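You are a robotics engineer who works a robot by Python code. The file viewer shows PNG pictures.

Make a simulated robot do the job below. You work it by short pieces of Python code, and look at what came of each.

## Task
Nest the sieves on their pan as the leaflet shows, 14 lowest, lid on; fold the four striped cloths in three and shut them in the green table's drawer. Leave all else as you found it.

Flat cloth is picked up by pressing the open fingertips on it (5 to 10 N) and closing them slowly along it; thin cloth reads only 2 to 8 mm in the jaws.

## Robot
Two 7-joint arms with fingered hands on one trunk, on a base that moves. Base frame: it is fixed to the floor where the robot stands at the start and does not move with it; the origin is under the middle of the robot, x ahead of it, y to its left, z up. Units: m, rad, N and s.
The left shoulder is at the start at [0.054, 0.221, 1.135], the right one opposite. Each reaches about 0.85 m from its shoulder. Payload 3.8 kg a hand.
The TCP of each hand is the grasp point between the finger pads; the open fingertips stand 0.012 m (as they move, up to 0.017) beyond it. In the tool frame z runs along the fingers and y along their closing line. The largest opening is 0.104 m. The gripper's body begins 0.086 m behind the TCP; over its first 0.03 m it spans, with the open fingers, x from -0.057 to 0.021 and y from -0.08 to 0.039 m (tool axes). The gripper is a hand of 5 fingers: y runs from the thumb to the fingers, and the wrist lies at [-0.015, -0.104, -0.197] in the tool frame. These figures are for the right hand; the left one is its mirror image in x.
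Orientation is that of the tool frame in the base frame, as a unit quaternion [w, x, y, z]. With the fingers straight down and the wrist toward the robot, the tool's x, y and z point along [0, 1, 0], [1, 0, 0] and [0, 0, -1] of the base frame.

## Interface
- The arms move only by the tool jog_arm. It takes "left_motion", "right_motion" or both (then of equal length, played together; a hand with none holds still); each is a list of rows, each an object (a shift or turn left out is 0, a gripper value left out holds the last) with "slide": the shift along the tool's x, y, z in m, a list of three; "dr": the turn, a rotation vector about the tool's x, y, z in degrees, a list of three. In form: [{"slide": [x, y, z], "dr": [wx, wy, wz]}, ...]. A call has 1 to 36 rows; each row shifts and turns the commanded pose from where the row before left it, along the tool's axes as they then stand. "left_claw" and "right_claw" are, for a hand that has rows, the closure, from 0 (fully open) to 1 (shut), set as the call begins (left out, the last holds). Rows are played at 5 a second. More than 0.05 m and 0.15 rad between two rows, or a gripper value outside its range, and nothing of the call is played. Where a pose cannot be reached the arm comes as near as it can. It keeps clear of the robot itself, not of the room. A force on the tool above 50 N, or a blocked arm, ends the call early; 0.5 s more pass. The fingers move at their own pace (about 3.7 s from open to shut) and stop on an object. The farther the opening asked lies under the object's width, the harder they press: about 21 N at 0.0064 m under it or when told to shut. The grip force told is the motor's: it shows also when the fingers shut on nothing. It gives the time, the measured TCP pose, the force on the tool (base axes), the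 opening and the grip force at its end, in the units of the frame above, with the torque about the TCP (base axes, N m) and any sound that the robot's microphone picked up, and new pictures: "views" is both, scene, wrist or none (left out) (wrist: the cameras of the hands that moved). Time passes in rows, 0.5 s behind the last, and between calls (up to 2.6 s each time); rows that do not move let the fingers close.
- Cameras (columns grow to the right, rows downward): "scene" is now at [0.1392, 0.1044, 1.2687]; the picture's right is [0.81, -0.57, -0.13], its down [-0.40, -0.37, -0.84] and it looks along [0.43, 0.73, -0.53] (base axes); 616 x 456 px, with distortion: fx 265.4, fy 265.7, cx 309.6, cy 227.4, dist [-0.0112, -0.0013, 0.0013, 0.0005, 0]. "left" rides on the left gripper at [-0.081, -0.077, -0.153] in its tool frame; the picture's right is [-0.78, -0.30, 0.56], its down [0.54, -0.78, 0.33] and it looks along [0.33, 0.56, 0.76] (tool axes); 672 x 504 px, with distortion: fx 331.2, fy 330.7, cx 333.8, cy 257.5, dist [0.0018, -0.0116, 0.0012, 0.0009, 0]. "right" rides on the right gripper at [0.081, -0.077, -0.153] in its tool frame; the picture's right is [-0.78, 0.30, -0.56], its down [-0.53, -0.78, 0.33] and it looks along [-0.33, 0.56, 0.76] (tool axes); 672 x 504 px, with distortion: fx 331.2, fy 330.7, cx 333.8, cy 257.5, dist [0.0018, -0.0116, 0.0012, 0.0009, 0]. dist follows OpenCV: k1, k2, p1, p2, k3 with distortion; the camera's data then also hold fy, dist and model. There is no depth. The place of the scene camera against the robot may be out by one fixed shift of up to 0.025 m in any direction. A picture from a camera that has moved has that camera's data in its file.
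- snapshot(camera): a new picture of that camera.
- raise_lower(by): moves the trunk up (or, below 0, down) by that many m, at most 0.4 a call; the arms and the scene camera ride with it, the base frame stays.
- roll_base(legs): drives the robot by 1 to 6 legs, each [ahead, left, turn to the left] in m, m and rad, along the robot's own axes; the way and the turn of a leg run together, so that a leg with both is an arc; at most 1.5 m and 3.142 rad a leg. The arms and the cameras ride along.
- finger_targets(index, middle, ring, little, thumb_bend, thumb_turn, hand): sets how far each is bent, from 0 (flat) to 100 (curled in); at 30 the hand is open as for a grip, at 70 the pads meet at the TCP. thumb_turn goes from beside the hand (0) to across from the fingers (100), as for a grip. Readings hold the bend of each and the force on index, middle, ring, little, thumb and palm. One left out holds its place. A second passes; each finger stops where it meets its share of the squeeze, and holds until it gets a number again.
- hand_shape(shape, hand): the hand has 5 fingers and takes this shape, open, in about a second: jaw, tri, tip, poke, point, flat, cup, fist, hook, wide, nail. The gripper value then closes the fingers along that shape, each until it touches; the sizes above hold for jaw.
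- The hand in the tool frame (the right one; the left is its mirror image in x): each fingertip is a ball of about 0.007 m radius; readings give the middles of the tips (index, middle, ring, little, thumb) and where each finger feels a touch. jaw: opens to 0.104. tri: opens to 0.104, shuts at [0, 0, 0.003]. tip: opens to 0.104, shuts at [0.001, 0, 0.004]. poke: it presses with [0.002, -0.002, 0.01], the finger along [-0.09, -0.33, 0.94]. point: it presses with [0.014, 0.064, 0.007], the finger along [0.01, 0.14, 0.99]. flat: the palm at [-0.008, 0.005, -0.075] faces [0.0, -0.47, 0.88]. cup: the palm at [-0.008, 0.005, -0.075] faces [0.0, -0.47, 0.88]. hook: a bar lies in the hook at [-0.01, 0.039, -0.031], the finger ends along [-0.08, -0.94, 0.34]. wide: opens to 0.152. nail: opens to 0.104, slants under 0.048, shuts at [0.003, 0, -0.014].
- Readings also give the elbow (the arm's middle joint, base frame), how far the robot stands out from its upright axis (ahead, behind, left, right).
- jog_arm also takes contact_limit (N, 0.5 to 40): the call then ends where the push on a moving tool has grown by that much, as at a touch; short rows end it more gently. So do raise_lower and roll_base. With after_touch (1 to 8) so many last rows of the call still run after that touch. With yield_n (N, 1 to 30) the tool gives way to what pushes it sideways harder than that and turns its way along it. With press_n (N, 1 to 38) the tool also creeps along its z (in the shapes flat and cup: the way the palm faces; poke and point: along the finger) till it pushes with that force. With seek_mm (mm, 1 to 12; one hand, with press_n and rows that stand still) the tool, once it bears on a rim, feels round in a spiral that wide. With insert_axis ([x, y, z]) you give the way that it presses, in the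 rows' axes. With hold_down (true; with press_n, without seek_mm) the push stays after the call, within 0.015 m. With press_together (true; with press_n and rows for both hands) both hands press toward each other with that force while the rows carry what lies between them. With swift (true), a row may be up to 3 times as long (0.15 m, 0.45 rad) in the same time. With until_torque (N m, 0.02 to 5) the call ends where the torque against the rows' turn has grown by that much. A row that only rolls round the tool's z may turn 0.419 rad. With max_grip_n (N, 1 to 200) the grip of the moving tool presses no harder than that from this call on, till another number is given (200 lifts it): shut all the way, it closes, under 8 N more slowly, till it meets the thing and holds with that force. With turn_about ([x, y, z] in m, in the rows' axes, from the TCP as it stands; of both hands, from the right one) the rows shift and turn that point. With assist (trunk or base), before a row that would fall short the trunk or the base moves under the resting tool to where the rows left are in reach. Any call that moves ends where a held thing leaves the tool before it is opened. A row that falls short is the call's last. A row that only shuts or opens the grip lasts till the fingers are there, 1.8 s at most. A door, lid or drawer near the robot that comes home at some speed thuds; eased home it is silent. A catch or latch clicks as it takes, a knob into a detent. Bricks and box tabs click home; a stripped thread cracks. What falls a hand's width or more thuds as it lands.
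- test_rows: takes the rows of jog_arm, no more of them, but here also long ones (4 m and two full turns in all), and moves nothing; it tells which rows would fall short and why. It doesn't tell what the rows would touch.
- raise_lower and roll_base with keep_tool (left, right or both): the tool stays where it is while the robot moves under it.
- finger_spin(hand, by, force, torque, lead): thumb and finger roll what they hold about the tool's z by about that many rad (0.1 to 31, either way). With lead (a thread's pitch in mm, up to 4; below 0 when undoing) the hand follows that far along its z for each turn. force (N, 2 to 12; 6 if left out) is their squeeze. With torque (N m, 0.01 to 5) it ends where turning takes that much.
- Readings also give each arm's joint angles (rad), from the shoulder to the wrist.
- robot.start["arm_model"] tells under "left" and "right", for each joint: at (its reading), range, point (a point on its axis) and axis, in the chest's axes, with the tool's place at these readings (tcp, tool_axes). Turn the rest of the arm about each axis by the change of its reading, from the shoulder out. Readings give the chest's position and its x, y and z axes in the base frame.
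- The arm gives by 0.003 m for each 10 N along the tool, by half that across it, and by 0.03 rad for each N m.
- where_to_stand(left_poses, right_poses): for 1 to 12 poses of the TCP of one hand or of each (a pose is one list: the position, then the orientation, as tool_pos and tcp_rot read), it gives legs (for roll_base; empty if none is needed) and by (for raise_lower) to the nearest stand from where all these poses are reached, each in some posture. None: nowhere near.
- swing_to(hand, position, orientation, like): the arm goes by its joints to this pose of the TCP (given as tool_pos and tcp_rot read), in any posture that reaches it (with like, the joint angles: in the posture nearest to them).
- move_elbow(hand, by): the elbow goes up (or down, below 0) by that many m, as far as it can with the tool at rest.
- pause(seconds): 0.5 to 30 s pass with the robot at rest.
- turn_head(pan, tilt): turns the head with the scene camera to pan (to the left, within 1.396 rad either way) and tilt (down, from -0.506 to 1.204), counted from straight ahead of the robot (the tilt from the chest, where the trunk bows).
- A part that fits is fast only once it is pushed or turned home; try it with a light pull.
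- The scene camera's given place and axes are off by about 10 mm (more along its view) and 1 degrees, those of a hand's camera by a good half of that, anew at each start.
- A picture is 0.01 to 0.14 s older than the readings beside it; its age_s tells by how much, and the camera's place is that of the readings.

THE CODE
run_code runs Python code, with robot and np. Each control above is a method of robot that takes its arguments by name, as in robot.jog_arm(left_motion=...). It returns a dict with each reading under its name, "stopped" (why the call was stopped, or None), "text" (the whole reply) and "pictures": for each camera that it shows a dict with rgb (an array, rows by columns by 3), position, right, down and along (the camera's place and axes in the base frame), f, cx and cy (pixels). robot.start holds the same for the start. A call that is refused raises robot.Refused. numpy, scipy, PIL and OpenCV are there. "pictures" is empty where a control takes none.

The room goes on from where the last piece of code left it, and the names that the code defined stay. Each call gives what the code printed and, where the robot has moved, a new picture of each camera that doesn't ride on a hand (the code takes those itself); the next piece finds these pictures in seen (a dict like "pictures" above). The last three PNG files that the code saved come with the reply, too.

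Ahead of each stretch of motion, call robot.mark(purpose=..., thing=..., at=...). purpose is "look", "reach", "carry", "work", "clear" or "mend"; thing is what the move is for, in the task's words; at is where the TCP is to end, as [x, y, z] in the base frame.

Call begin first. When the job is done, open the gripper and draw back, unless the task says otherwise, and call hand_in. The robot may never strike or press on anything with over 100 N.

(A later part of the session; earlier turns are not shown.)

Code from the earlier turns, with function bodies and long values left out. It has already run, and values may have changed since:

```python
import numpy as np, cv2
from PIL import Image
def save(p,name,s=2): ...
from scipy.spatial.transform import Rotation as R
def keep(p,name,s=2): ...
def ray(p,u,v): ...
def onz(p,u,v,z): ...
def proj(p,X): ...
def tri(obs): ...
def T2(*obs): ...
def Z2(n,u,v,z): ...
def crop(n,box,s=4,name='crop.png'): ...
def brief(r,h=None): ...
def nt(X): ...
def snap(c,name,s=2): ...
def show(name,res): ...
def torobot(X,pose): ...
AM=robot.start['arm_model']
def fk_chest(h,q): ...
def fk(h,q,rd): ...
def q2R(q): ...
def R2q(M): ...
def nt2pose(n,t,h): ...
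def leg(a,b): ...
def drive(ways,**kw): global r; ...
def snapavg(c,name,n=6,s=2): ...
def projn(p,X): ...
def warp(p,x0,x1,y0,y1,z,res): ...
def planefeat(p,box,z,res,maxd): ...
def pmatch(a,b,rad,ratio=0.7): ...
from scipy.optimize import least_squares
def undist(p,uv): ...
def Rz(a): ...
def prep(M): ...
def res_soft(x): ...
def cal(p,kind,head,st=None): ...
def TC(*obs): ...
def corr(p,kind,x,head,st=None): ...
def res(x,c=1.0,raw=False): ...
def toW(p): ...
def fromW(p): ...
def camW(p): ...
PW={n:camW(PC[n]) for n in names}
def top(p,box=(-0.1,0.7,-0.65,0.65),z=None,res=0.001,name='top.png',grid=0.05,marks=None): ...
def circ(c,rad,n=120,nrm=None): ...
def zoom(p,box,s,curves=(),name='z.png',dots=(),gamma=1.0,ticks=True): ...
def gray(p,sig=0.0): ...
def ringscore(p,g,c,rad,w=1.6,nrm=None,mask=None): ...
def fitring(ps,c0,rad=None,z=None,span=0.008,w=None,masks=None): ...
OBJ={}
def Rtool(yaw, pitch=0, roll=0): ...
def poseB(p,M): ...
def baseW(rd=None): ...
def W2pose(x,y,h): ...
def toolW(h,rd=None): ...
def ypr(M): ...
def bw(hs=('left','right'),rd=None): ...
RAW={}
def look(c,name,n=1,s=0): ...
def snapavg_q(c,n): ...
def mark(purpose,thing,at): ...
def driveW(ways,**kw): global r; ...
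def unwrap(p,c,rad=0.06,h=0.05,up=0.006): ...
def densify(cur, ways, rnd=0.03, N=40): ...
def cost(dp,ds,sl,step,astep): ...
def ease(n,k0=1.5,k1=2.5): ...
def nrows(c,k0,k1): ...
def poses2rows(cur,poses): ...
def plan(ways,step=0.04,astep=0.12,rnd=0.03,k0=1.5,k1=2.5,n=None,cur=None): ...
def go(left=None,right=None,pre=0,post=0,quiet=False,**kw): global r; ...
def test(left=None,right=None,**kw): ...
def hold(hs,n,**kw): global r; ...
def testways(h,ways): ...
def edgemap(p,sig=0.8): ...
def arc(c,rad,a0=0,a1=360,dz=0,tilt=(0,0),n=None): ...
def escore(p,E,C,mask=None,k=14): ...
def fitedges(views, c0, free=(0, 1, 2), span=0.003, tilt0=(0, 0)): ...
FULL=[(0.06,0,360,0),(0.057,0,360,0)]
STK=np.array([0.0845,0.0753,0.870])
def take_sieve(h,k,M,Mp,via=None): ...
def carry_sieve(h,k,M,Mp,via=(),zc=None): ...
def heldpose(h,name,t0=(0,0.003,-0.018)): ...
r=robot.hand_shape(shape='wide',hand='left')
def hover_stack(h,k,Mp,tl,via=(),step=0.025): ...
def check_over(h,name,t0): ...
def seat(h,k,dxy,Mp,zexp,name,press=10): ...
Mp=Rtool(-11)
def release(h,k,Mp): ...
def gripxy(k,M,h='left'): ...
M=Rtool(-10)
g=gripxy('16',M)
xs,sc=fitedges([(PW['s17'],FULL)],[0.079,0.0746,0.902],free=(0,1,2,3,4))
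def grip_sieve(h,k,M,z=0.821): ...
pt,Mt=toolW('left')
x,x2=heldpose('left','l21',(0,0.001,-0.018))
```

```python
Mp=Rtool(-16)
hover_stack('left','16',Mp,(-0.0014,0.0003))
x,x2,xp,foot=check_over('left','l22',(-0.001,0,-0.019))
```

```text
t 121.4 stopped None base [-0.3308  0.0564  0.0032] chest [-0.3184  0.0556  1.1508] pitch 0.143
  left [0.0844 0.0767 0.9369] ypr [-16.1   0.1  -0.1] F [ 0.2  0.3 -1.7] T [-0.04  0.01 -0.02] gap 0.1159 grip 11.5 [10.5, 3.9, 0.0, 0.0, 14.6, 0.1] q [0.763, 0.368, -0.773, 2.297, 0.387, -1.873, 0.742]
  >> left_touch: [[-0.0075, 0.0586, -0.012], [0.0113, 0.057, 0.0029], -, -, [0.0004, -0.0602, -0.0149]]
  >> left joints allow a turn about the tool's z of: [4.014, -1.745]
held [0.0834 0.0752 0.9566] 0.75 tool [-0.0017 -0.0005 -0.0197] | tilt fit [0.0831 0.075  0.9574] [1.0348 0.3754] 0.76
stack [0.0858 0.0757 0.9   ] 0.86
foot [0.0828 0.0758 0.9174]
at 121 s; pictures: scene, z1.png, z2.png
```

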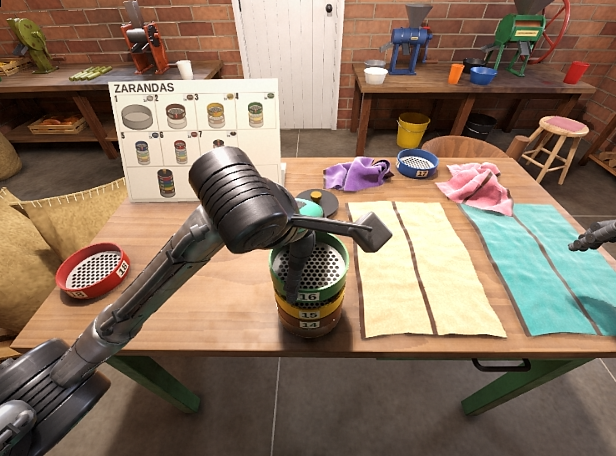

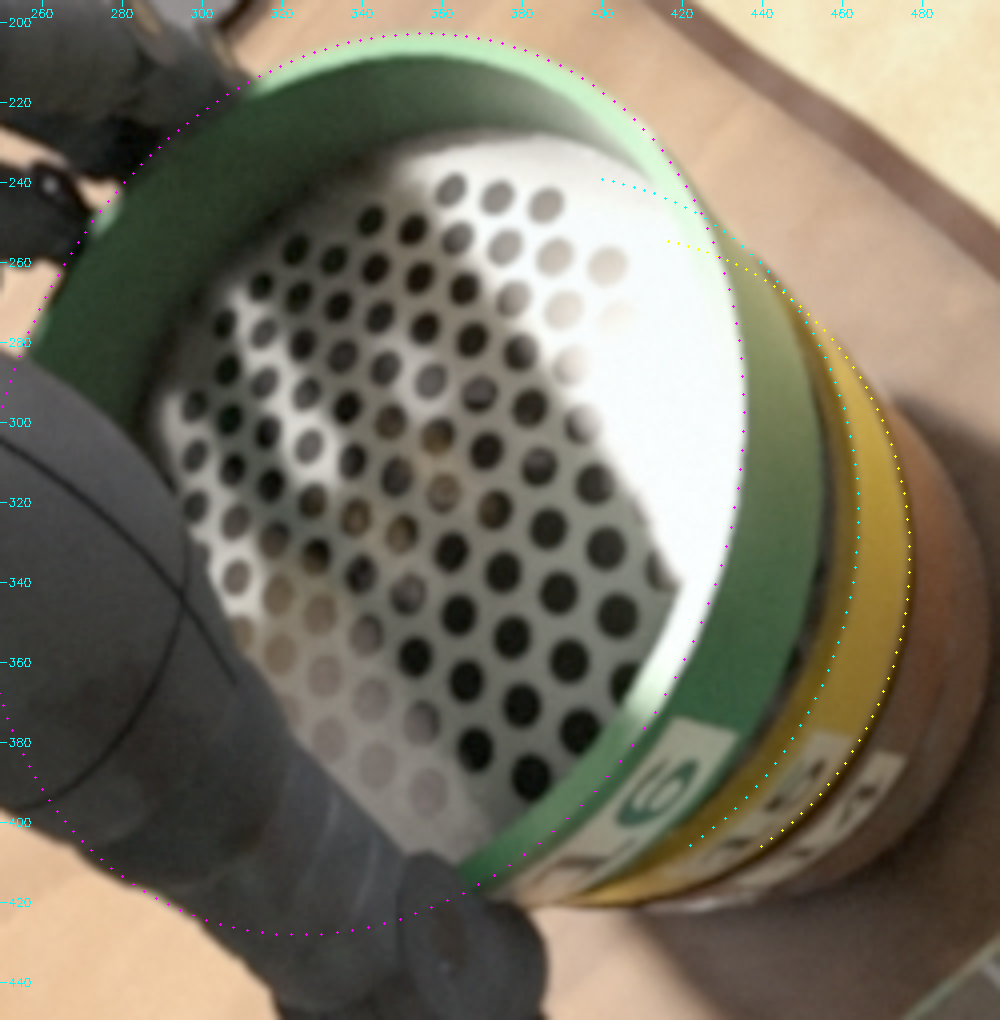

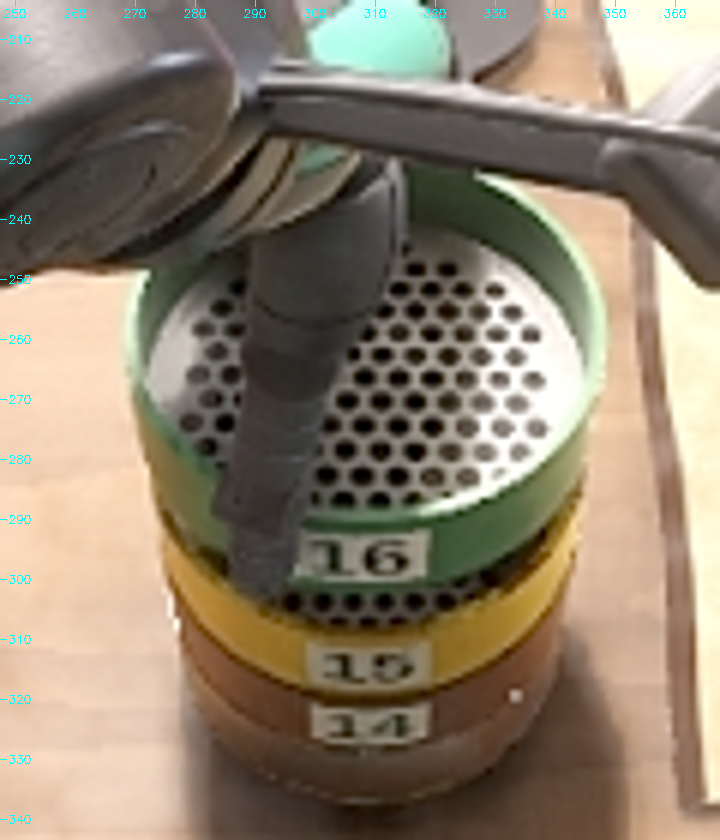

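```python
seat('left','16',[0.002,0.0],Mp,0.911,'l23')
```

```text
t 123.9 stopped stopped in row 10 (left hand): the force on the tool changed by as much as was asked; the commanded pose now lies on the row's line, as far along as the tool got base [-0.3307  0.0564  0.0032] chest [-0.3183  0.0554  1.1507] pitch 0.143
  left [0.0868 0.077  0.9123] ypr [-16.1  -0.1  -0.2] F [0.9 0.1 0.2] T [-0.1  -0.11 -0.03] gap 0.1163 grip 11.1 [11.1, 4.5, 0.1, 0.0, 14.7, 0.1] q [0.71, 0.398, -0.792, 2.279, 0.354, -1.799, 0.74]
  >> left_touch: [[-0.0084, 0.0592, -0.0132], [0.01, 0.0567, 0.0028], -, -, [-0.001, -0.0601, -0.0139]]
  >> left joints allow a turn about the tool's z of: [4.014, -0.349]
  >> stopped in row 10 (left hand): the force on the tool changed by as much as was asked; the commanded pose now lies on the row's line, as far along as the tool got
touch at 0.9123 expected 0.911
t 125.1 stopped None base [-0.3308  0.0564  0.0032] chest [-0.3198  0.0559  1.151 ] pitch 0.142
  left [0.0867 0.0765 0.9109] ypr [-16.1   0.6   0.2] F [-0.6  1.2  7.9] T [-0.18 -0.27 -0.03] gap 0.1163 grip 10.9 [11.0, 4.8, 0.0, 0.0, 15.2, 0.0] q [0.707, 0.403, -0.803, 2.283, 0.337, -1.787, 0.74]
  >> left_mean force: [0.9, -0.5, 5.15]
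  >> left_touch: [[-0.007, 0.0587, -0.0136], [0.0113, 0.0571, 0.0019], -, -, [-0.0007, -0.0594, -0.0158]]
  >> right_mean force: [0.11, -0.1, 0.06]
  >> left joints allow a turn about the tool's z of: [4.014, -0.349]
at 125 s; pictures: scene, z1.png, z2.png
```

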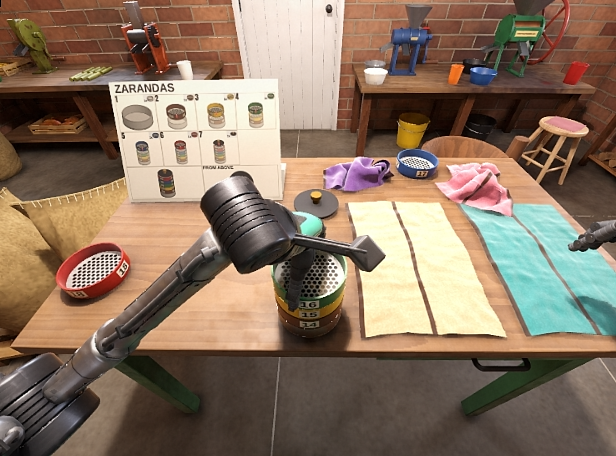

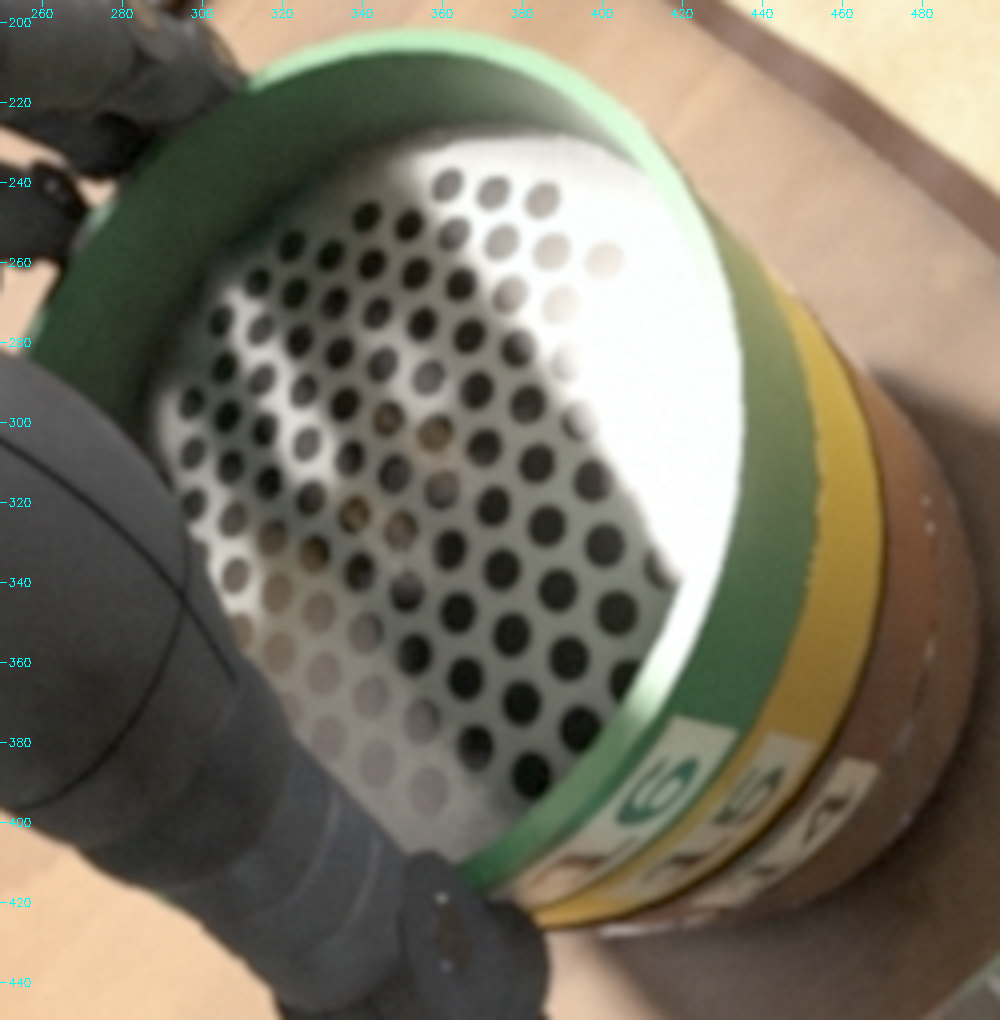

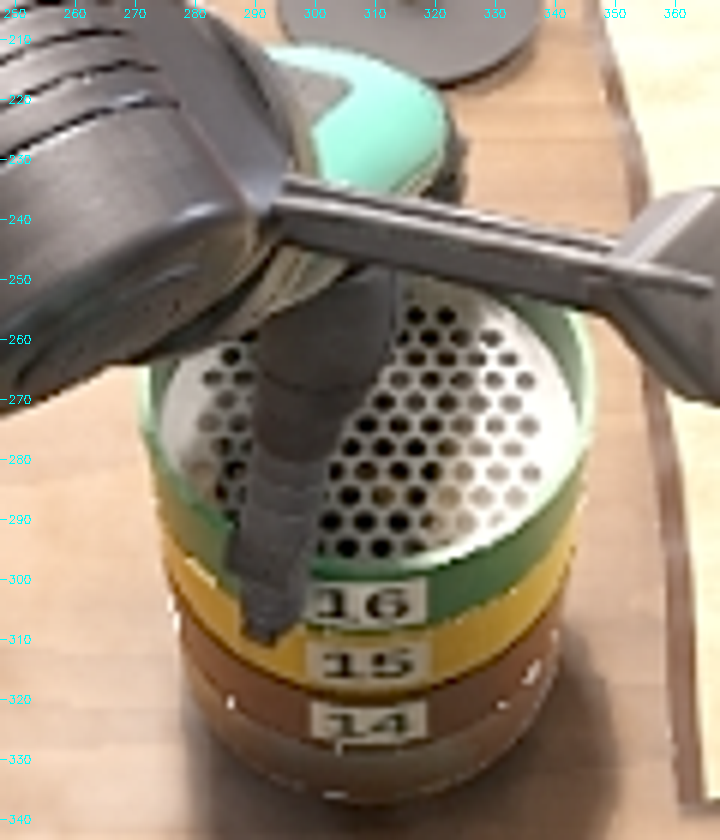

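```python
pt=release('left','16',Mp); STK[:]=[0.0855,0.0757,0.930]
mark('clear','sieve 16',[0.12,0.47,0.95])
go(left=[([*pt[:2],0.975],Mp),([0.10,0.25,0.975],Rtool(-10)),([0.12,0.47,0.95],Rtool(-5))],rnd=0.05)
TRZ=[1.3443,1.1505,1.1408]; 
def chestmodel(z):
    x=np.interp(z,[0.93,1.04,1.1408,1.1505,1.3443],[0.10,0.05,0.0157,0.0116,-0.028]); p=np.interp(z,[0.93,1.04,1.1408,1.1505,1.3443],[0.45,0.28,0.155,0.143,0.005]); return x,p
def chestW(base,z):
    x,p=chestmodel(z); Rb=Rz(base[2]); return np.r_[base[:2],0]+Rb@[x,0,z], Rb@R.from_rotvec([0,p,0]).as_matrix()
def ik(h,p,M,base,z,q0=None,tries=4):
    c,C=chestW(np.array(base,float),z); pc=C.T@(np.array(p)-c); Mc=C.T@M
    rg=np.array(AM[h]['range']); lo,hi=rg[:,0]+0.03,rg[:,1]-0.03
    starts=[np.array(q0 if q0 is not None else [0.6,0.5,-0.5,1.8,0.5,-1.4,0.3])]+[np.array(s) for s in ([1.2,0.3,-1.0,1.2,0.2,-1.2,0.5],[0.2,0.9,0.3,2.0,1.0,-1.4,0.],[1.2,1.0,-1.3,1.8,-0.8,-1.,1.4])][:tries-1]
    best=None
    for s in starts:
        s=np.clip(s,lo+1e-3,hi-1e-3)
        def f(q):
            a,B,_=fk_chest(h,q); return np.r_[(a-pc)*100,R.from_matrix(Mc.T@B).as_rotvec()*20,(q-s)*0.01]
        o=least_squares(f,s,bounds=(lo,hi),max_nfev=60); e=np.linalg.norm(o.fun[:6])
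        if best is None or e<best[0]-0.01: best=(e,o.x)
        if e<0.05: break
    pts=fk_chest(h,best[1])[2]@C.T+c
    return round(float(best[0]),2),np.round(best[1],2),np.round(pts[3],3)
for b in [(-0.26,-0.03,0.5),(-0.25,-0.05,0.5),(-0.24,-0.05,0.45),(-0.22,0.0,0.4)]:
    for yaw in (0,10): print(b,yaw,ik('right',[0.558,-0.2535,0.821],Rtool(yaw),b,1.15),ik('right',[0.558,-0.2535,0.9],Rtool(yaw),b,1.15)[0])
o=robot.where_to_stand(right_poses=[poseB([0.558,-0.2535,z],Rtool(5)) for z in (0.82,0.9)]); print(o['text'])
look('right','r6',3,0); look('scene','s18',3,2);
```

```text
0.1428 [0.1, 0.1, 0.0, 0.0, 0.0, 0.1]
t 129.9 stopped None base [-0.3308  0.0564  0.0032] chest [-0.3186  0.0558  1.151 ] pitch 0.143
  left [0.1195 0.471  0.9523] ypr [-5. -0.  0.] F [ 0.2  0.4 -0.2] T [-0.05  0.01 -0.03] gap 0.1397 grip 0.0 [0.0, 0.0, 0.1, 0.0, 0.1, 0.0] q [0.007, 1.004, 0.485, 2.073, 1.098, -1.443, 0.112]
  >> left joints allow a turn about the tool's z of: [3.142, -1.222]
(-0.26, -0.03, 0.5) 0 (0.0, array([ 0.84,  0.77, -0.14,  0.93,  0.57, -1.06,  0.17]), array([ 0.126, -0.3  ,  1.001])) 0.0
(-0.26, -0.03, 0.5) 10 (0.0, array([ 0.86,  0.78, -0.12,  0.87,  0.71, -1.04, -0.09]), array([ 0.129, -0.301,  1.006])) 0.0
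(-0.25, -0.05, 0.5) 0 (0.0, array([ 0.79,  0.76, -0.13,  1.03,  0.54, -1.09,  0.24]), array([ 0.13 , -0.321,  0.991])) 0.0
(-0.25, -0.05, 0.5) 10 (0.0, array([ 0.8 ,  0.8 , -0.16,  0.98,  0.71, -1.05,  0.01]), array([ 0.132, -0.328,  0.999])) 0.0
(-0.24, -0.05, 0.45) 0 (0.0, array([ 0.83,  0.74, -0.21,  1.05,  0.54, -1.09,  0.27]), array([ 0.131, -0.329,  0.992])) 0.0
(-0.24, -0.05, 0.45) 10 (0.0, array([ 0.83,  0.72, -0.15,  1.  ,  0.65, -1.08,  0.  ]), array([ 0.132, -0.327,  0.992])) 0.0
(-0.22, 0.0, 0.4) 0 (0.0, array([ 0.77,  0.75, -0.14,  1.09,  0.58, -1.1 ,  0.19]), array([ 0.128, -0.305,  0.985])) 0.0
(-0.22, 0.0, 0.4) 10 (0.0, array([ 0.79,  0.77, -0.15,  1.04,  0.74, -1.07, -0.05]), array([ 0.13 , -0.31 ,  0.993])) 0.0
legs: [[0.15, 0.0, 0.0], [0.0, 0.0, 0.524]]
by: -0.1
at 130 s; pictures: scene, s18.png
```

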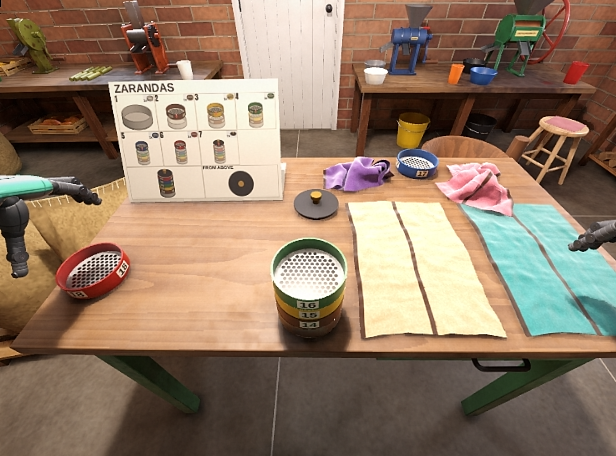

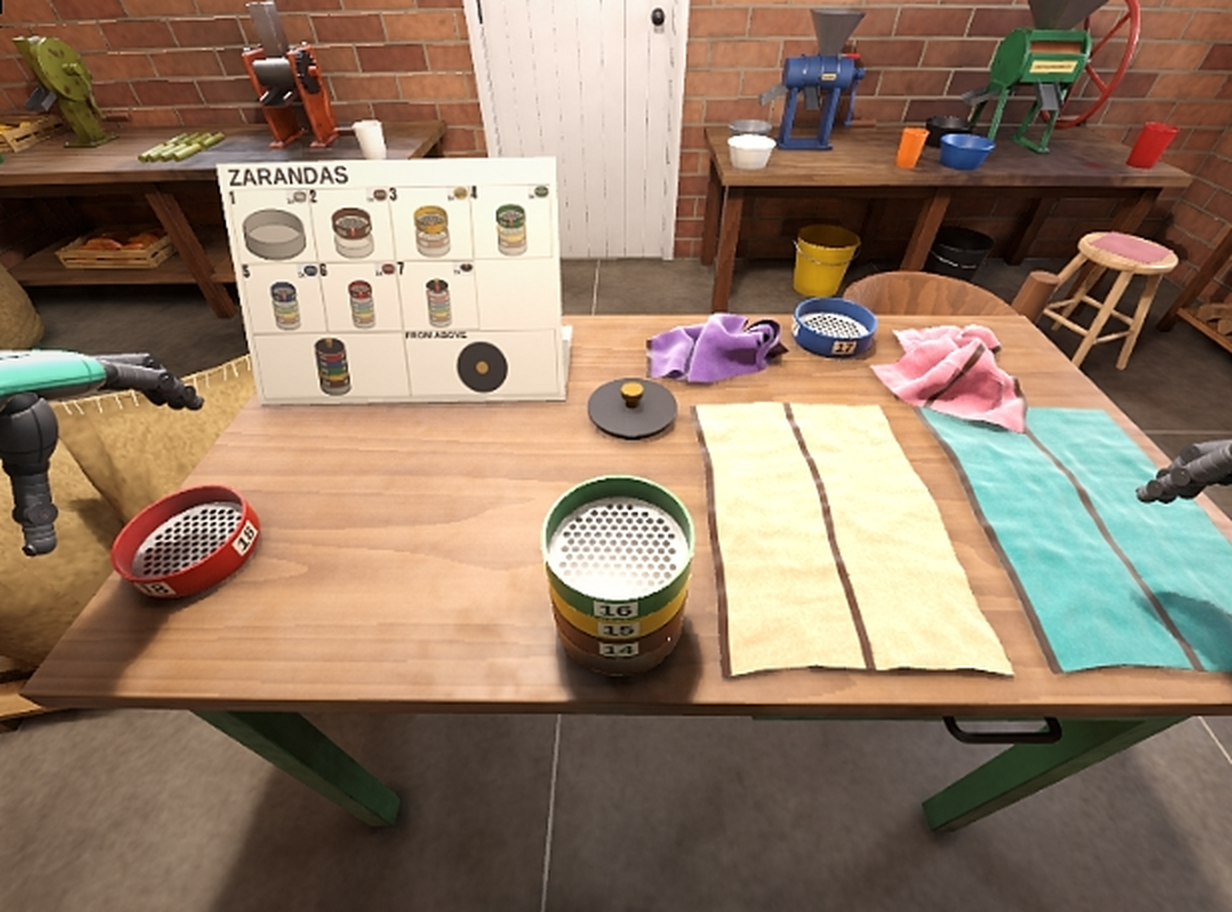

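```python
for b in [(-0.29,-0.03,0.45),(-0.29,-0.06,0.35),(-0.28,-0.06,0.25),(-0.30,-0.08,0.4),(-0.27,-0.04,0.2)]:
    print(b)
    print('  17',ik('right',[0.558,-0.2535,0.821],Rtool(12),b,1.15)[:2])
    for z in (0.94,1.05): print('  R stack',z,ik('right',[0.0855,0.0757,z],Rtool(25),b,1.15))
    print('  18',ik('left',[0.151,0.5215,0.821],Rtool(0),b,1.15)[:2])
    print('  L stack',ik('left',[0.0855,0.0757,1.02],Rtool(-5),b,1.15)[:2])
```

```text
(-0.29, -0.03, 0.45)
  17 (0.17, array([ 1.35,  0.6 , -0.23,  0.19,  0.67, -0.83, -0.41]))
  R stack 0.94 (0.0, array([ 0.94,  0.61, -0.94,  2.45,  0.52, -1.98,  1.23]), array([ 0.091, -0.257,  0.981]))
  R stack 1.05 (0.0, array([ 1.53,  0.67, -1.03,  2.38,  1.08, -1.98,  1.44]), array([ 0.142, -0.247,  1.115]))
  18 (0.0, array([ 0.79,  0.57, -0.3 ,  1.28,  0.89, -1.21, -0.38]))
  L stack (0.0, array([ 1.14,  0.17, -0.9 ,  2.17,  0.68, -1.94,  0.81]))
(-0.29, -0.06, 0.35)
  17 (1.2, array([ 1.39,  0.44, -0.41,  0.19,  0.72, -0.78, -0.3 ]))
  R stack 0.94 (0.0, array([ 0.97,  0.38, -1.  ,  2.28,  0.42, -1.98,  1.13]), array([ 0.068, -0.255,  0.967]))
  R stack 1.05 (0.0, array([ 1.52,  0.44, -1.07,  2.22,  0.97, -1.98,  1.38]), array([ 0.125, -0.251,  1.106]))
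  18 (0.0, array([ 0.71,  0.68, -0.15,  1.27,  0.94, -1.21, -0.45]))
  L stack (0.0, array([ 1.07,  0.32, -0.77,  2.27,  0.71, -1.98,  0.79]))
(-0.28, -0.06, 0.25)
  17 (1.87, array([ 1.41,  0.35, -0.67,  0.19,  0.9 , -0.74, -0.25]))
  R stack 0.94 (0.0, array([ 0.95,  0.25, -1.03,  2.23,  0.36, -1.98,  1.06]), array([ 0.049, -0.252,  0.956]))
  R stack 1.05 (0.0, array([ 1.51,  0.3 , -1.08,  2.17,  0.93, -1.98,  1.33]), array([ 0.114, -0.252,  1.099]))
  18 (0.0, array([ 0.48,  0.79,  0.03,  1.4 ,  1.  , -1.21, -0.41]))
  L stack (0.0, array([ 1.09,  0.49, -0.75,  2.39,  0.81, -1.98,  0.92]))
(-0.3, -0.08, 0.4)
  17 (1.2, array([ 1.38,  0.47, -0.36,  0.19,  0.66, -0.77, -0.28]))
  R stack 0.94 (0.0, array([ 0.97,  0.37, -0.98,  2.24,  0.4 , -1.98,  1.13]), array([ 0.066, -0.255,  0.966]))
  R stack 1.05 (0.0, array([ 1.52,  0.44, -1.07,  2.18,  0.95, -1.98,  1.37]), array([ 0.124, -0.251,  1.105]))
  18 (0.0, array([ 0.88,  0.6 , -0.23,  1.06,  0.93, -1.19, -0.54]))
  L stack (0.0, array([ 1.02,  0.26, -0.71,  2.21,  0.65, -1.97,  0.65]))
(-0.27, -0.04, 0.2)
  17 (1.95, array([ 1.42,  0.33, -0.72,  0.19,  0.95, -0.73, -0.28]))
  R stack 0.94 (0.0, array([ 0.99,  0.28, -1.08,  2.27,  0.42, -1.96,  1.1 ]), array([ 0.056, -0.257,  0.965]))
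  R stack 1.05 (0.0, array([ 1.5 ,  0.3 , -1.08,  2.21,  0.95, -1.98,  1.33]), array([ 0.114, -0.252,  1.098]))
  18 (0.0, array([ 0.29,  0.8 ,  0.19,  1.55,  0.99, -1.23, -0.36]))
  L stack (0.0, array([ 1.17,  0.55, -0.83,  2.44,  0.87, -1.98,  1.06]))
at 130 s; pictures: none, as the robot has not moved
```

```python
M=Rtool(12); g=gripxy('17',M,'right'); mark('reach','sieve 17',[*g,0.821])
r=robot.hand_shape(shape='wide',hand='right')
driveW([(-0.255,-0.02,0.5)]); bw()
test(right=[([0.47,-0.25,0.92],M),([*g,0.915],M),([*g,0.821],M)])
```

```text
t 132.8 stopped None base [-0.2481 -0.0214  0.5022] chest [-0.2437 -0.0137  1.151 ] pitch 0.142
  left [-0.0599  0.5613  0.9522] ypr [23.7  0.  -0.1] F [ 0.   0.5 -0.2] T [-0.08 -0.01 -0.03] gap 0.1397 grip 0.0 [0.0, 0.0, 0.1, 0.1, 0.0, 0.0] q [0.007, 1.004, 0.483, 2.073, 1.098, -1.443, 0.112]
  right [ 0.3124 -0.2144  0.9246] ypr [28.8 -0.6 -0.3] F [-0.5 -0.1  0. ] T [ 0.01 -0.07 -0.02] gap 0.1513 grip 0.1 [0.0, 0.0, 0.0, 0.0, 0.0, 0.1] q [-0.148, 0.777, 0.696, 2.169, 0.986, -1.529, 0.017]
10 rows: every row is in reach
right fingertips at the last pose, as now bent (base frame): [[0.257, 0.723, 0.835], [0.249, 0.738, 0.834], [0.241, 0.753, 0.838], [0.237, 0.771, 0.859], [0.402, 0.805, 0.836]]
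at 133 s; pictures: scene
```

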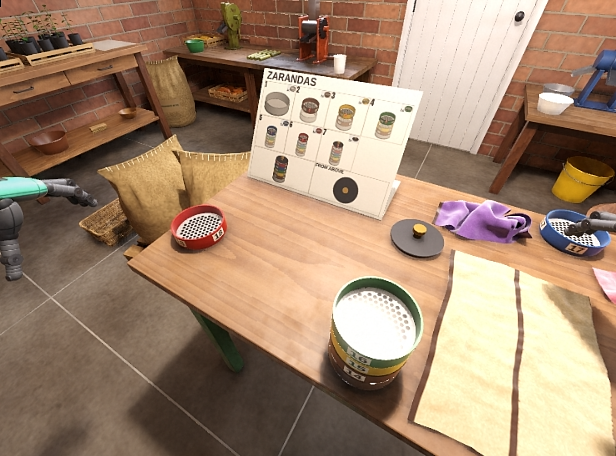

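```python
look('right','r7',3,0)
go(right=[([*g,0.92],M),([*g,0.875],M)],rnd=0.04,right_claw=0.08)
look('right','r8',3,0)
x,sc=fitedges([(PW['r8'],[(0.06,-40,200,0),(0.057,-40,200,0)])],OBJ['17'],span=0.008); print('17',x,sc)
x1,sc=fitedges([(PW['r8'],[(0.06,-40,200,0),(0.057,-40,200,0)])],[*x[:2],0.843],free=(0,1)); print('17',x1,sc)
save(PW['r7'],'r7.png',2)
zoom(PW['r8'],(0,0,672,504),2,[arc(x[:3],0.06)],name='z1.png',gamma=0.8);
```

```text
t 135.2 stopped None base [-0.2479 -0.0215  0.5022] chest [-0.2425 -0.0142  1.151 ] pitch 0.143
  right [ 0.5611 -0.2532  0.8745] ypr [12.1 -0.   0. ] F [-0.2  0.3  0.2] T [-0.04 -0.02 -0.01] gap 0.1401 grip 0.0 [0.1, 0.0, 0.1, 0.0, 0.1, 0.0] q [0.878, 0.869, -0.127, 0.963, 0.784, -1.145, -0.101]
  >> right joints allow a turn about the tool's z of: [1.396, -0.524]
17 [ 0.5511 -0.2497  0.8413  0.      0.    ] 0.9268518739855088
17 [ 0.5505 -0.2496  0.843   0.      0.    ] 0.8971589221146246
at 135 s; pictures: scene, r7.png, z1.png
```

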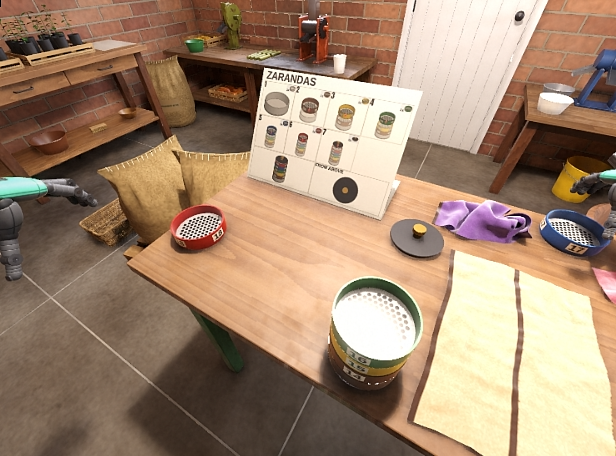

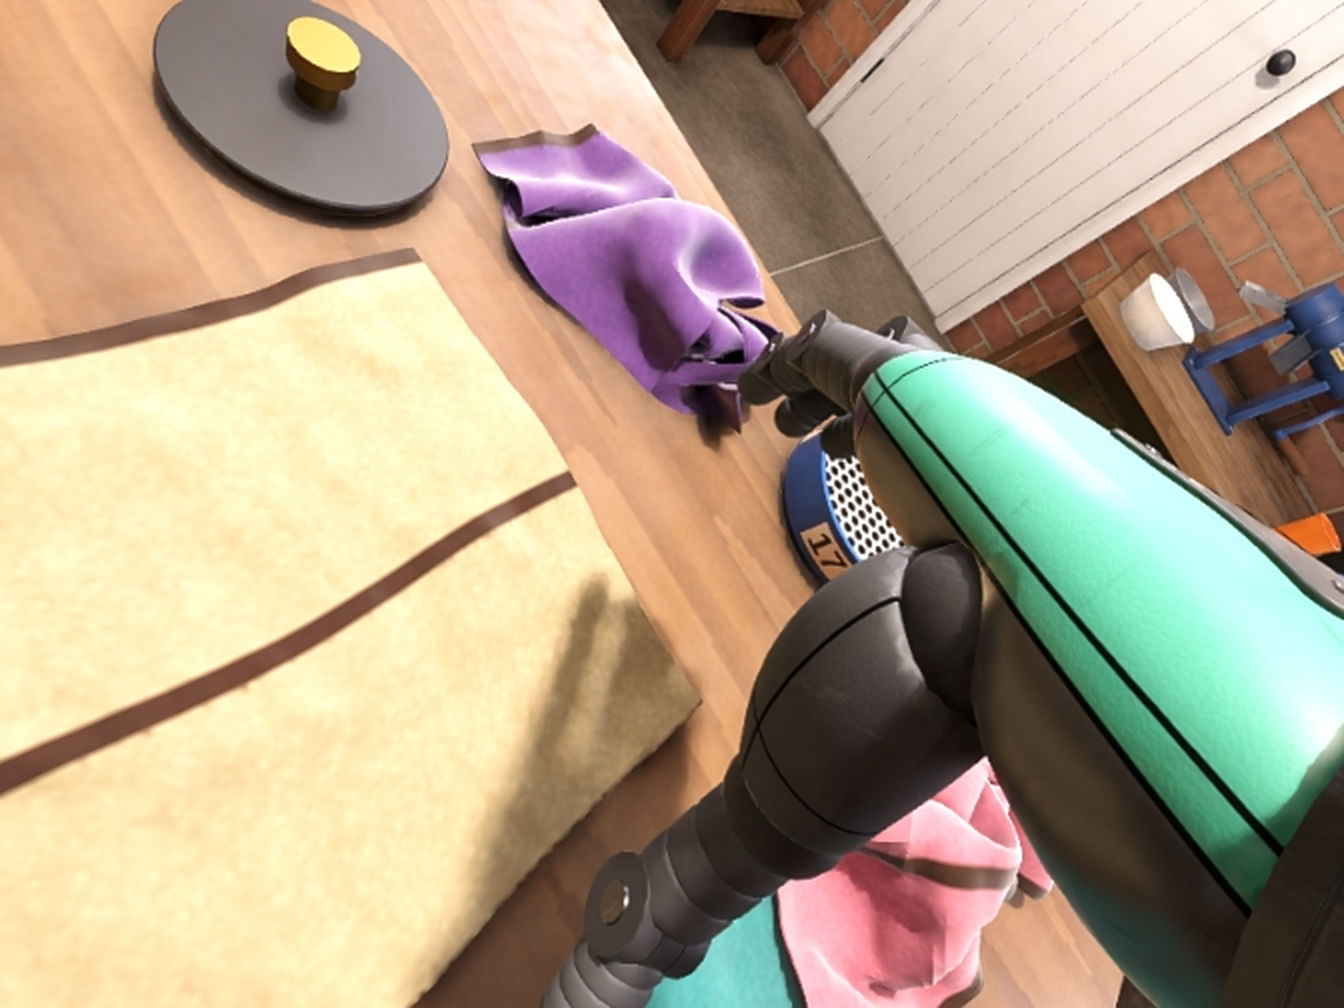

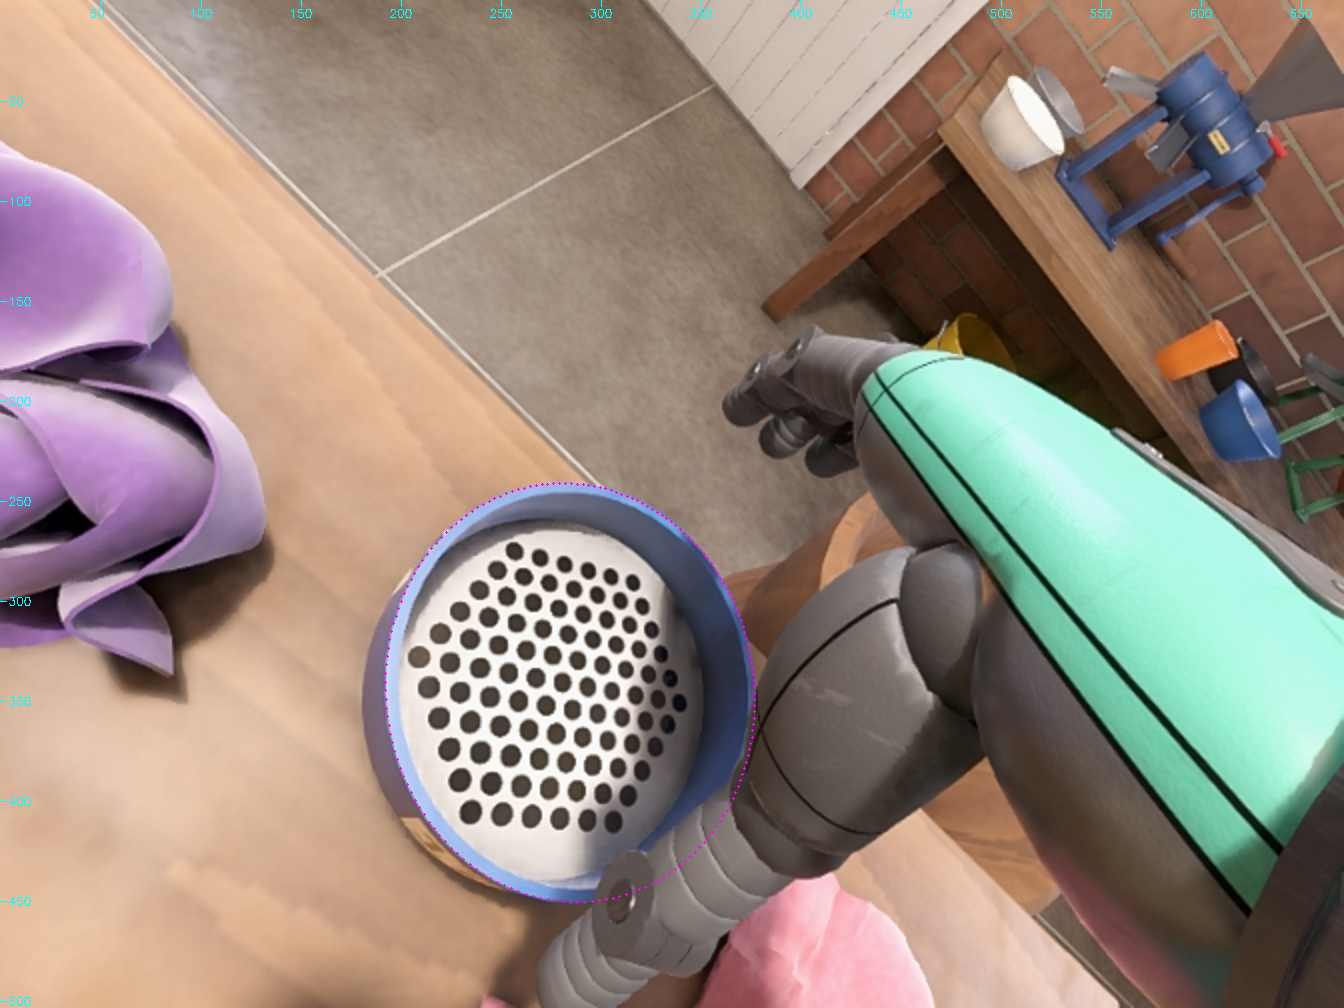

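```python
def tipsW(h,rd):
    p,Mx=toolW(h,rd); return np.array(rd[h+'_fingertips'])@Mx.T+p
def sphere(p,c,rad):
    d=c-p['position']; d/=np.linalg.norm(d); a=np.cross(d,[0,0,1.]); a/=np.linalg.norm(a); b=np.cross(d,a); t=np.linspace(0,2*np.pi,30)
    return c+rad*(np.outer(np.cos(t),a)+np.outer(np.sin(t),b))
ims=[]
for n,h in [('r6','right'),('l5','left')]:
    tp=tipsW(h,RAW[n][2]); box=(255,180,455,480) if h=='right' else (217,180,417,480)
    ims.append(zoom(PW[n],box,3,[sphere(PW[n],t,0.007) for t in tp],name=None,gamma=0.6))
Image.fromarray(np.hstack(ims)).save('z1.png')
```

```text
at 135 s; pictures: z1.png
```

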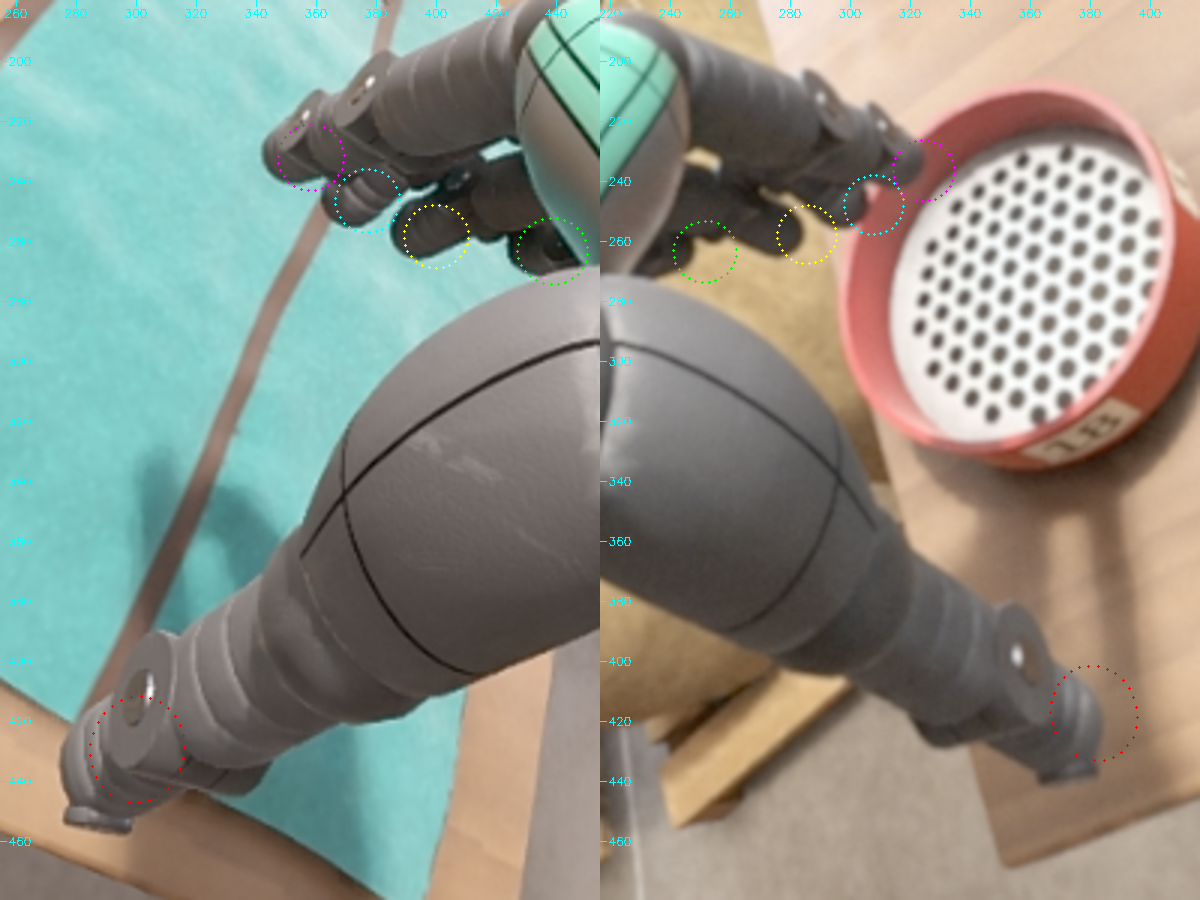

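```python
OFF={}
for n,h,obs in [('r6','right',{0:(352,231),1:(371,246),2:(394.5,256.5),4:(289,437)}),('l5','left',{0:(315,232),1:(296.5,246),2:(275,255.5),4:(369,423)})]:
    rd=RAW[n][2]; p_,M_=toolW(h,rd); tp=np.array(rd[h+'_fingertips'])
    f=lambda d: np.concatenate([projn(PW[n],p_+M_@(tp[i]+d))[0]-np.array(o) for i,o in obs.items()]+[d/0.003])
    o=least_squares(f,np.zeros(3)); OFF[h]=o.x; print(h,o.x,o.fun)
```

```text
right [ 0.0056 -0.0047 -0.0025] [-0.1707 -0.0778  0.4383 -0.1292  0.5527  1.495  -0.331  -0.8365  1.8697
 -1.5665 -0.8388]
left [ 0.0017 -0.0015 -0.0101] [-0.7321  1.558   0.885  -0.5269 -0.4473  0.2614  0.5505 -0.8401  0.5637
 -0.4838 -3.3578]
at 135 s; pictures: none, as the robot has not moved
```

```python
OBJ['17']=np.array([0.551,-0.2497,0.8413]); M=Rtool(8)
def gripxy(k,M,h='left'): return OBJ[k][:2]-(M@np.array([0.001,-0.001,0] if h=='left' else [0.006,-0.004,0]))[:2]
grip_sieve('right','17',M,z=0.824)
```

```text
t 138.4 stopped None base [-0.2479 -0.0215  0.5022] chest [-0.2429 -0.0141  1.1511] pitch 0.143
  right [ 0.5563 -0.255   0.8259] ypr [ 8.1 -0.1  0.1] F [ 0.1 -0.   3. ] T [-0.02  0.15 -0.01] gap 0.1153 grip 11.0 [11.4, 2.9, 0.3, 0.0, 15.7, 0.0] q [0.789, 0.84, -0.119, 0.955, 0.738, -1.051, -0.014]
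  >> left_mean force: [-0.02, -0.41, -0.23]
  >> right_mean force: [0.2, 0.04, 1.38]
  >> right_touch: [[0.0066, 0.0594, -0.0164], [-0.0085, 0.0594, 0.0011], -, -, [0.001, -0.0578, -0.0149]]
  >> right joints allow a turn about the tool's z of: [1.222, -0.524]
[[0.0073, 0.0677, -0.002], [-0.0112, 0.0643, 0.0005], [-0.0269, 0.0589, -0.0001], [-0.0422, 0.0561, -0.0189], [0.0007, -0.0649, -0.0023]]
at 138 s; pictures: scene
```

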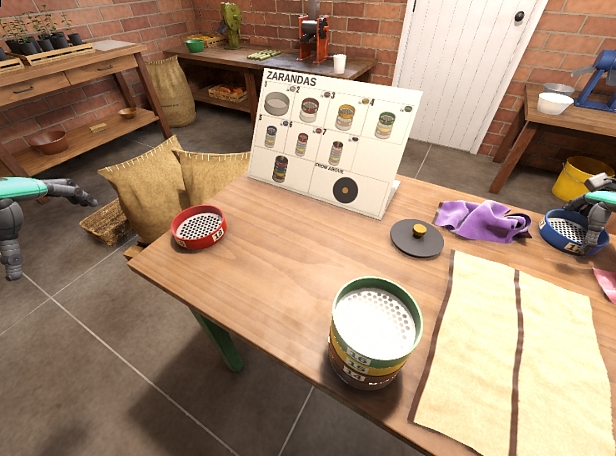

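```python
pt,Mt=toolW('right'); mark('carry','sieve 17',[*STK[:2],0.943])
go(right=[(pt+[0,0,0.025],M)],step=0.009)
x,x2=heldpose('right','r9',(0.006,-0.003,-0.016))
if r['right_finger_force']>8 and r['stopped'] is None:
    go(right=[([pt[0]-0.01,pt[1],0.895],M),([0.38,-0.20,0.90],M),([0.22,-0.14,0.91],Rtool(10))],step=0.028,rnd=0.04,k0=2)
```

```text
t 139.7 stopped None base [-0.2479 -0.0215  0.5022] chest [-0.2422 -0.0143  1.151 ] pitch 0.143
  right [ 0.5558 -0.2547  0.8485] ypr [ 8.1 -0.2  0. ] F [-0.  -0.1 -1.6] T [-0.   -0.01  0.  ] gap 0.1159 grip 11.5 [9.4, 3.1, 0.1, 0.0, 12.7, 0.0] q [0.799, 0.86, -0.113, 1.002, 0.738, -1.105, 0.005]
  >> right_touch: [[0.007, 0.0588, -0.013], [-0.0105, 0.0575, 0.0015], -, -, [0.0005, -0.0588, -0.0115]]
  >> right joints allow a turn about the tool's z of: [1.396, -0.698]
held [ 0.5533 -0.2475  0.8615] 0.89 tool [ 0.0075 -0.0014 -0.013 ] | tilt fit [ 0.5528 -0.2475  0.863 ] [-0.1135  0.9867] 0.91
t 143.1 stopped None base [-0.2479 -0.0215  0.5022] chest [-0.2421 -0.0143  1.151 ] pitch 0.143
  right [ 0.2474 -0.1477  0.9069] ypr [ 9.5 -0.1  0.1] F [-0.1 -0.2 -1.3] T [0.02 0.   0.02] gap 0.1159 grip 11.5 [9.4, 3.5, 0.0, 0.0, 12.7, 0.0] q [-0.255, 0.777, 0.476, 2.512, 0.616, -1.606, 0.66]
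  >> right_touch: [[0.0069, 0.0584, -0.0123], [-0.0093, 0.057, 0.002], -, -, [0.001, -0.0586, -0.0128]]
  >> right hand out of reach, approached as far as the arm can: row 15 (row 15: joint 4 at its end (1 is at the shoulder); short by 0.021 m and 0.0 rad)
  >> right joints allow a turn about the tool's z of: [0.0, -4.014]
at 143 s; pictures: scene
```

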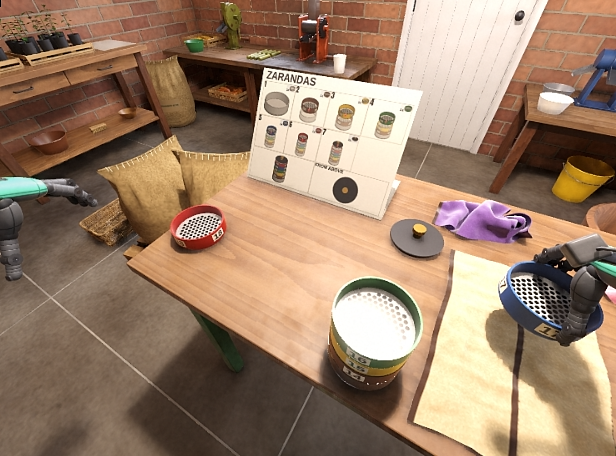

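```python
driveW([(-0.36,0.09,0)],keep_tool='right'); bw()
look('scene','s19',3,0); xs,sc=fitedges([(PW['s19'],FULL)],[0.079,0.075,0.930],span=0.008); print('stack scene',xs,sc)
Mp=Rtool(10)
testways('right',[([0.24,-0.14,0.99],Mp),([0.087,0.069,0.99],Mp),([0.087,0.069,0.94],Mp)])
```

```text
t 147.8 stopped None base [-0.3625  0.087   0.0012] chest [-0.3531  0.0892  1.1513] pitch 0.143
  left [0.0855 0.5045 0.9523] ypr [-5. -0.  0.] F [ 0.5  0.2 -0.2] T [-0.04  0.05 -0.02] gap 0.1397 grip 0.0 [0.0, 0.0, 0.1, 0.0, 0.1, 0.0] q [0.007, 1.004, 0.483, 2.073, 1.096, -1.443, 0.112]
  right [ 0.2476 -0.1514  0.9065] ypr [ 9.5 -0.  -0.2] F [-0.4 -0.1 -1.6] T [-0.01 -0.07 -0.01] gap 0.1166 grip 10.6 [9.4, 3.1, 0.0, 0.0, 12.4, 0.0] q [0.838, 0.623, -0.428, 1.651, 0.679, -1.41, 0.251]
  >> right_touch: [[0.007, 0.0573, -0.012], [-0.0099, 0.0569, 0.0019], -, -, [0.0009, -0.0593, -0.0119]]
stack scene [0.0798 0.0748 0.9308 0.     0.    ] 0.9493076674286113
right every row is in reach
right fingertips at the last pose, as now bent (base frame): [[0.814, 0.549, 0.941], [0.81, 0.565, 0.937], [0.805, 0.582, 0.94], [0.801, 0.596, 0.959], [0.93, 0.61, 0.942]]
at 148 s; pictures: scene
```

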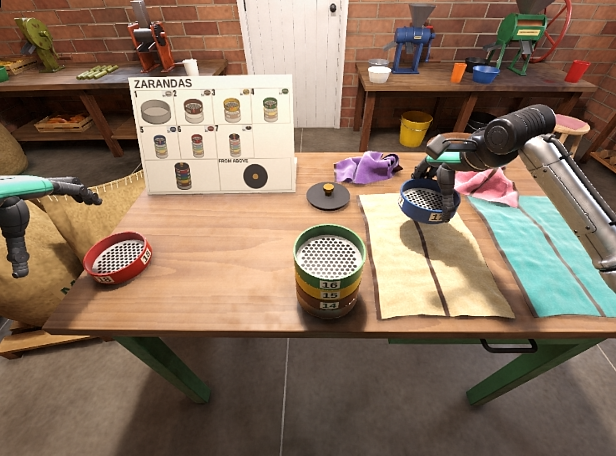

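```python
STK[:]=[0.083,0.0755,0.930]
hover_stack('right','17',Mp,(0.0075,-0.002))
x,x2,xp,foot=check_over('right','r10',(0.0075,-0.002,-0.013))
```

```text
t 151.6 stopped None base [-0.3625  0.0869  0.0012] chest [-0.3533  0.0897  1.1514] pitch 0.143
  right [0.0863 0.0693 0.9681] ypr [ 9.7  0.  -0.3] F [-0.   0.3 -1.1] T [-0.06  0.02 -0.02] gap 0.1156 grip 10.8 [10.4, 3.3, 0.0, 0.0, 13.7, 0.0] q [0.92, 0.321, -0.773, 2.168, 0.422, -1.934, 0.819]
  >> right_touch: [[0.007, 0.0581, -0.0118], [-0.0085, 0.0556, 0.0021], -, -, [0.0016, -0.0602, -0.0137]]
  >> right joints allow a turn about the tool's z of: [1.92, -3.84]
held [0.0824 0.0768 0.9794] 0.78 tool [ 0.008  -0.0025 -0.0114] | tilt fit [0.0815 0.0767 0.9822] [-0.9611  1.6872] 0.8
stack [0.0823 0.0764 0.93  ] 0.8
foot [0.0803 0.0761 0.9422]
at 152 s; pictures: scene, z1.png, z2.png
```

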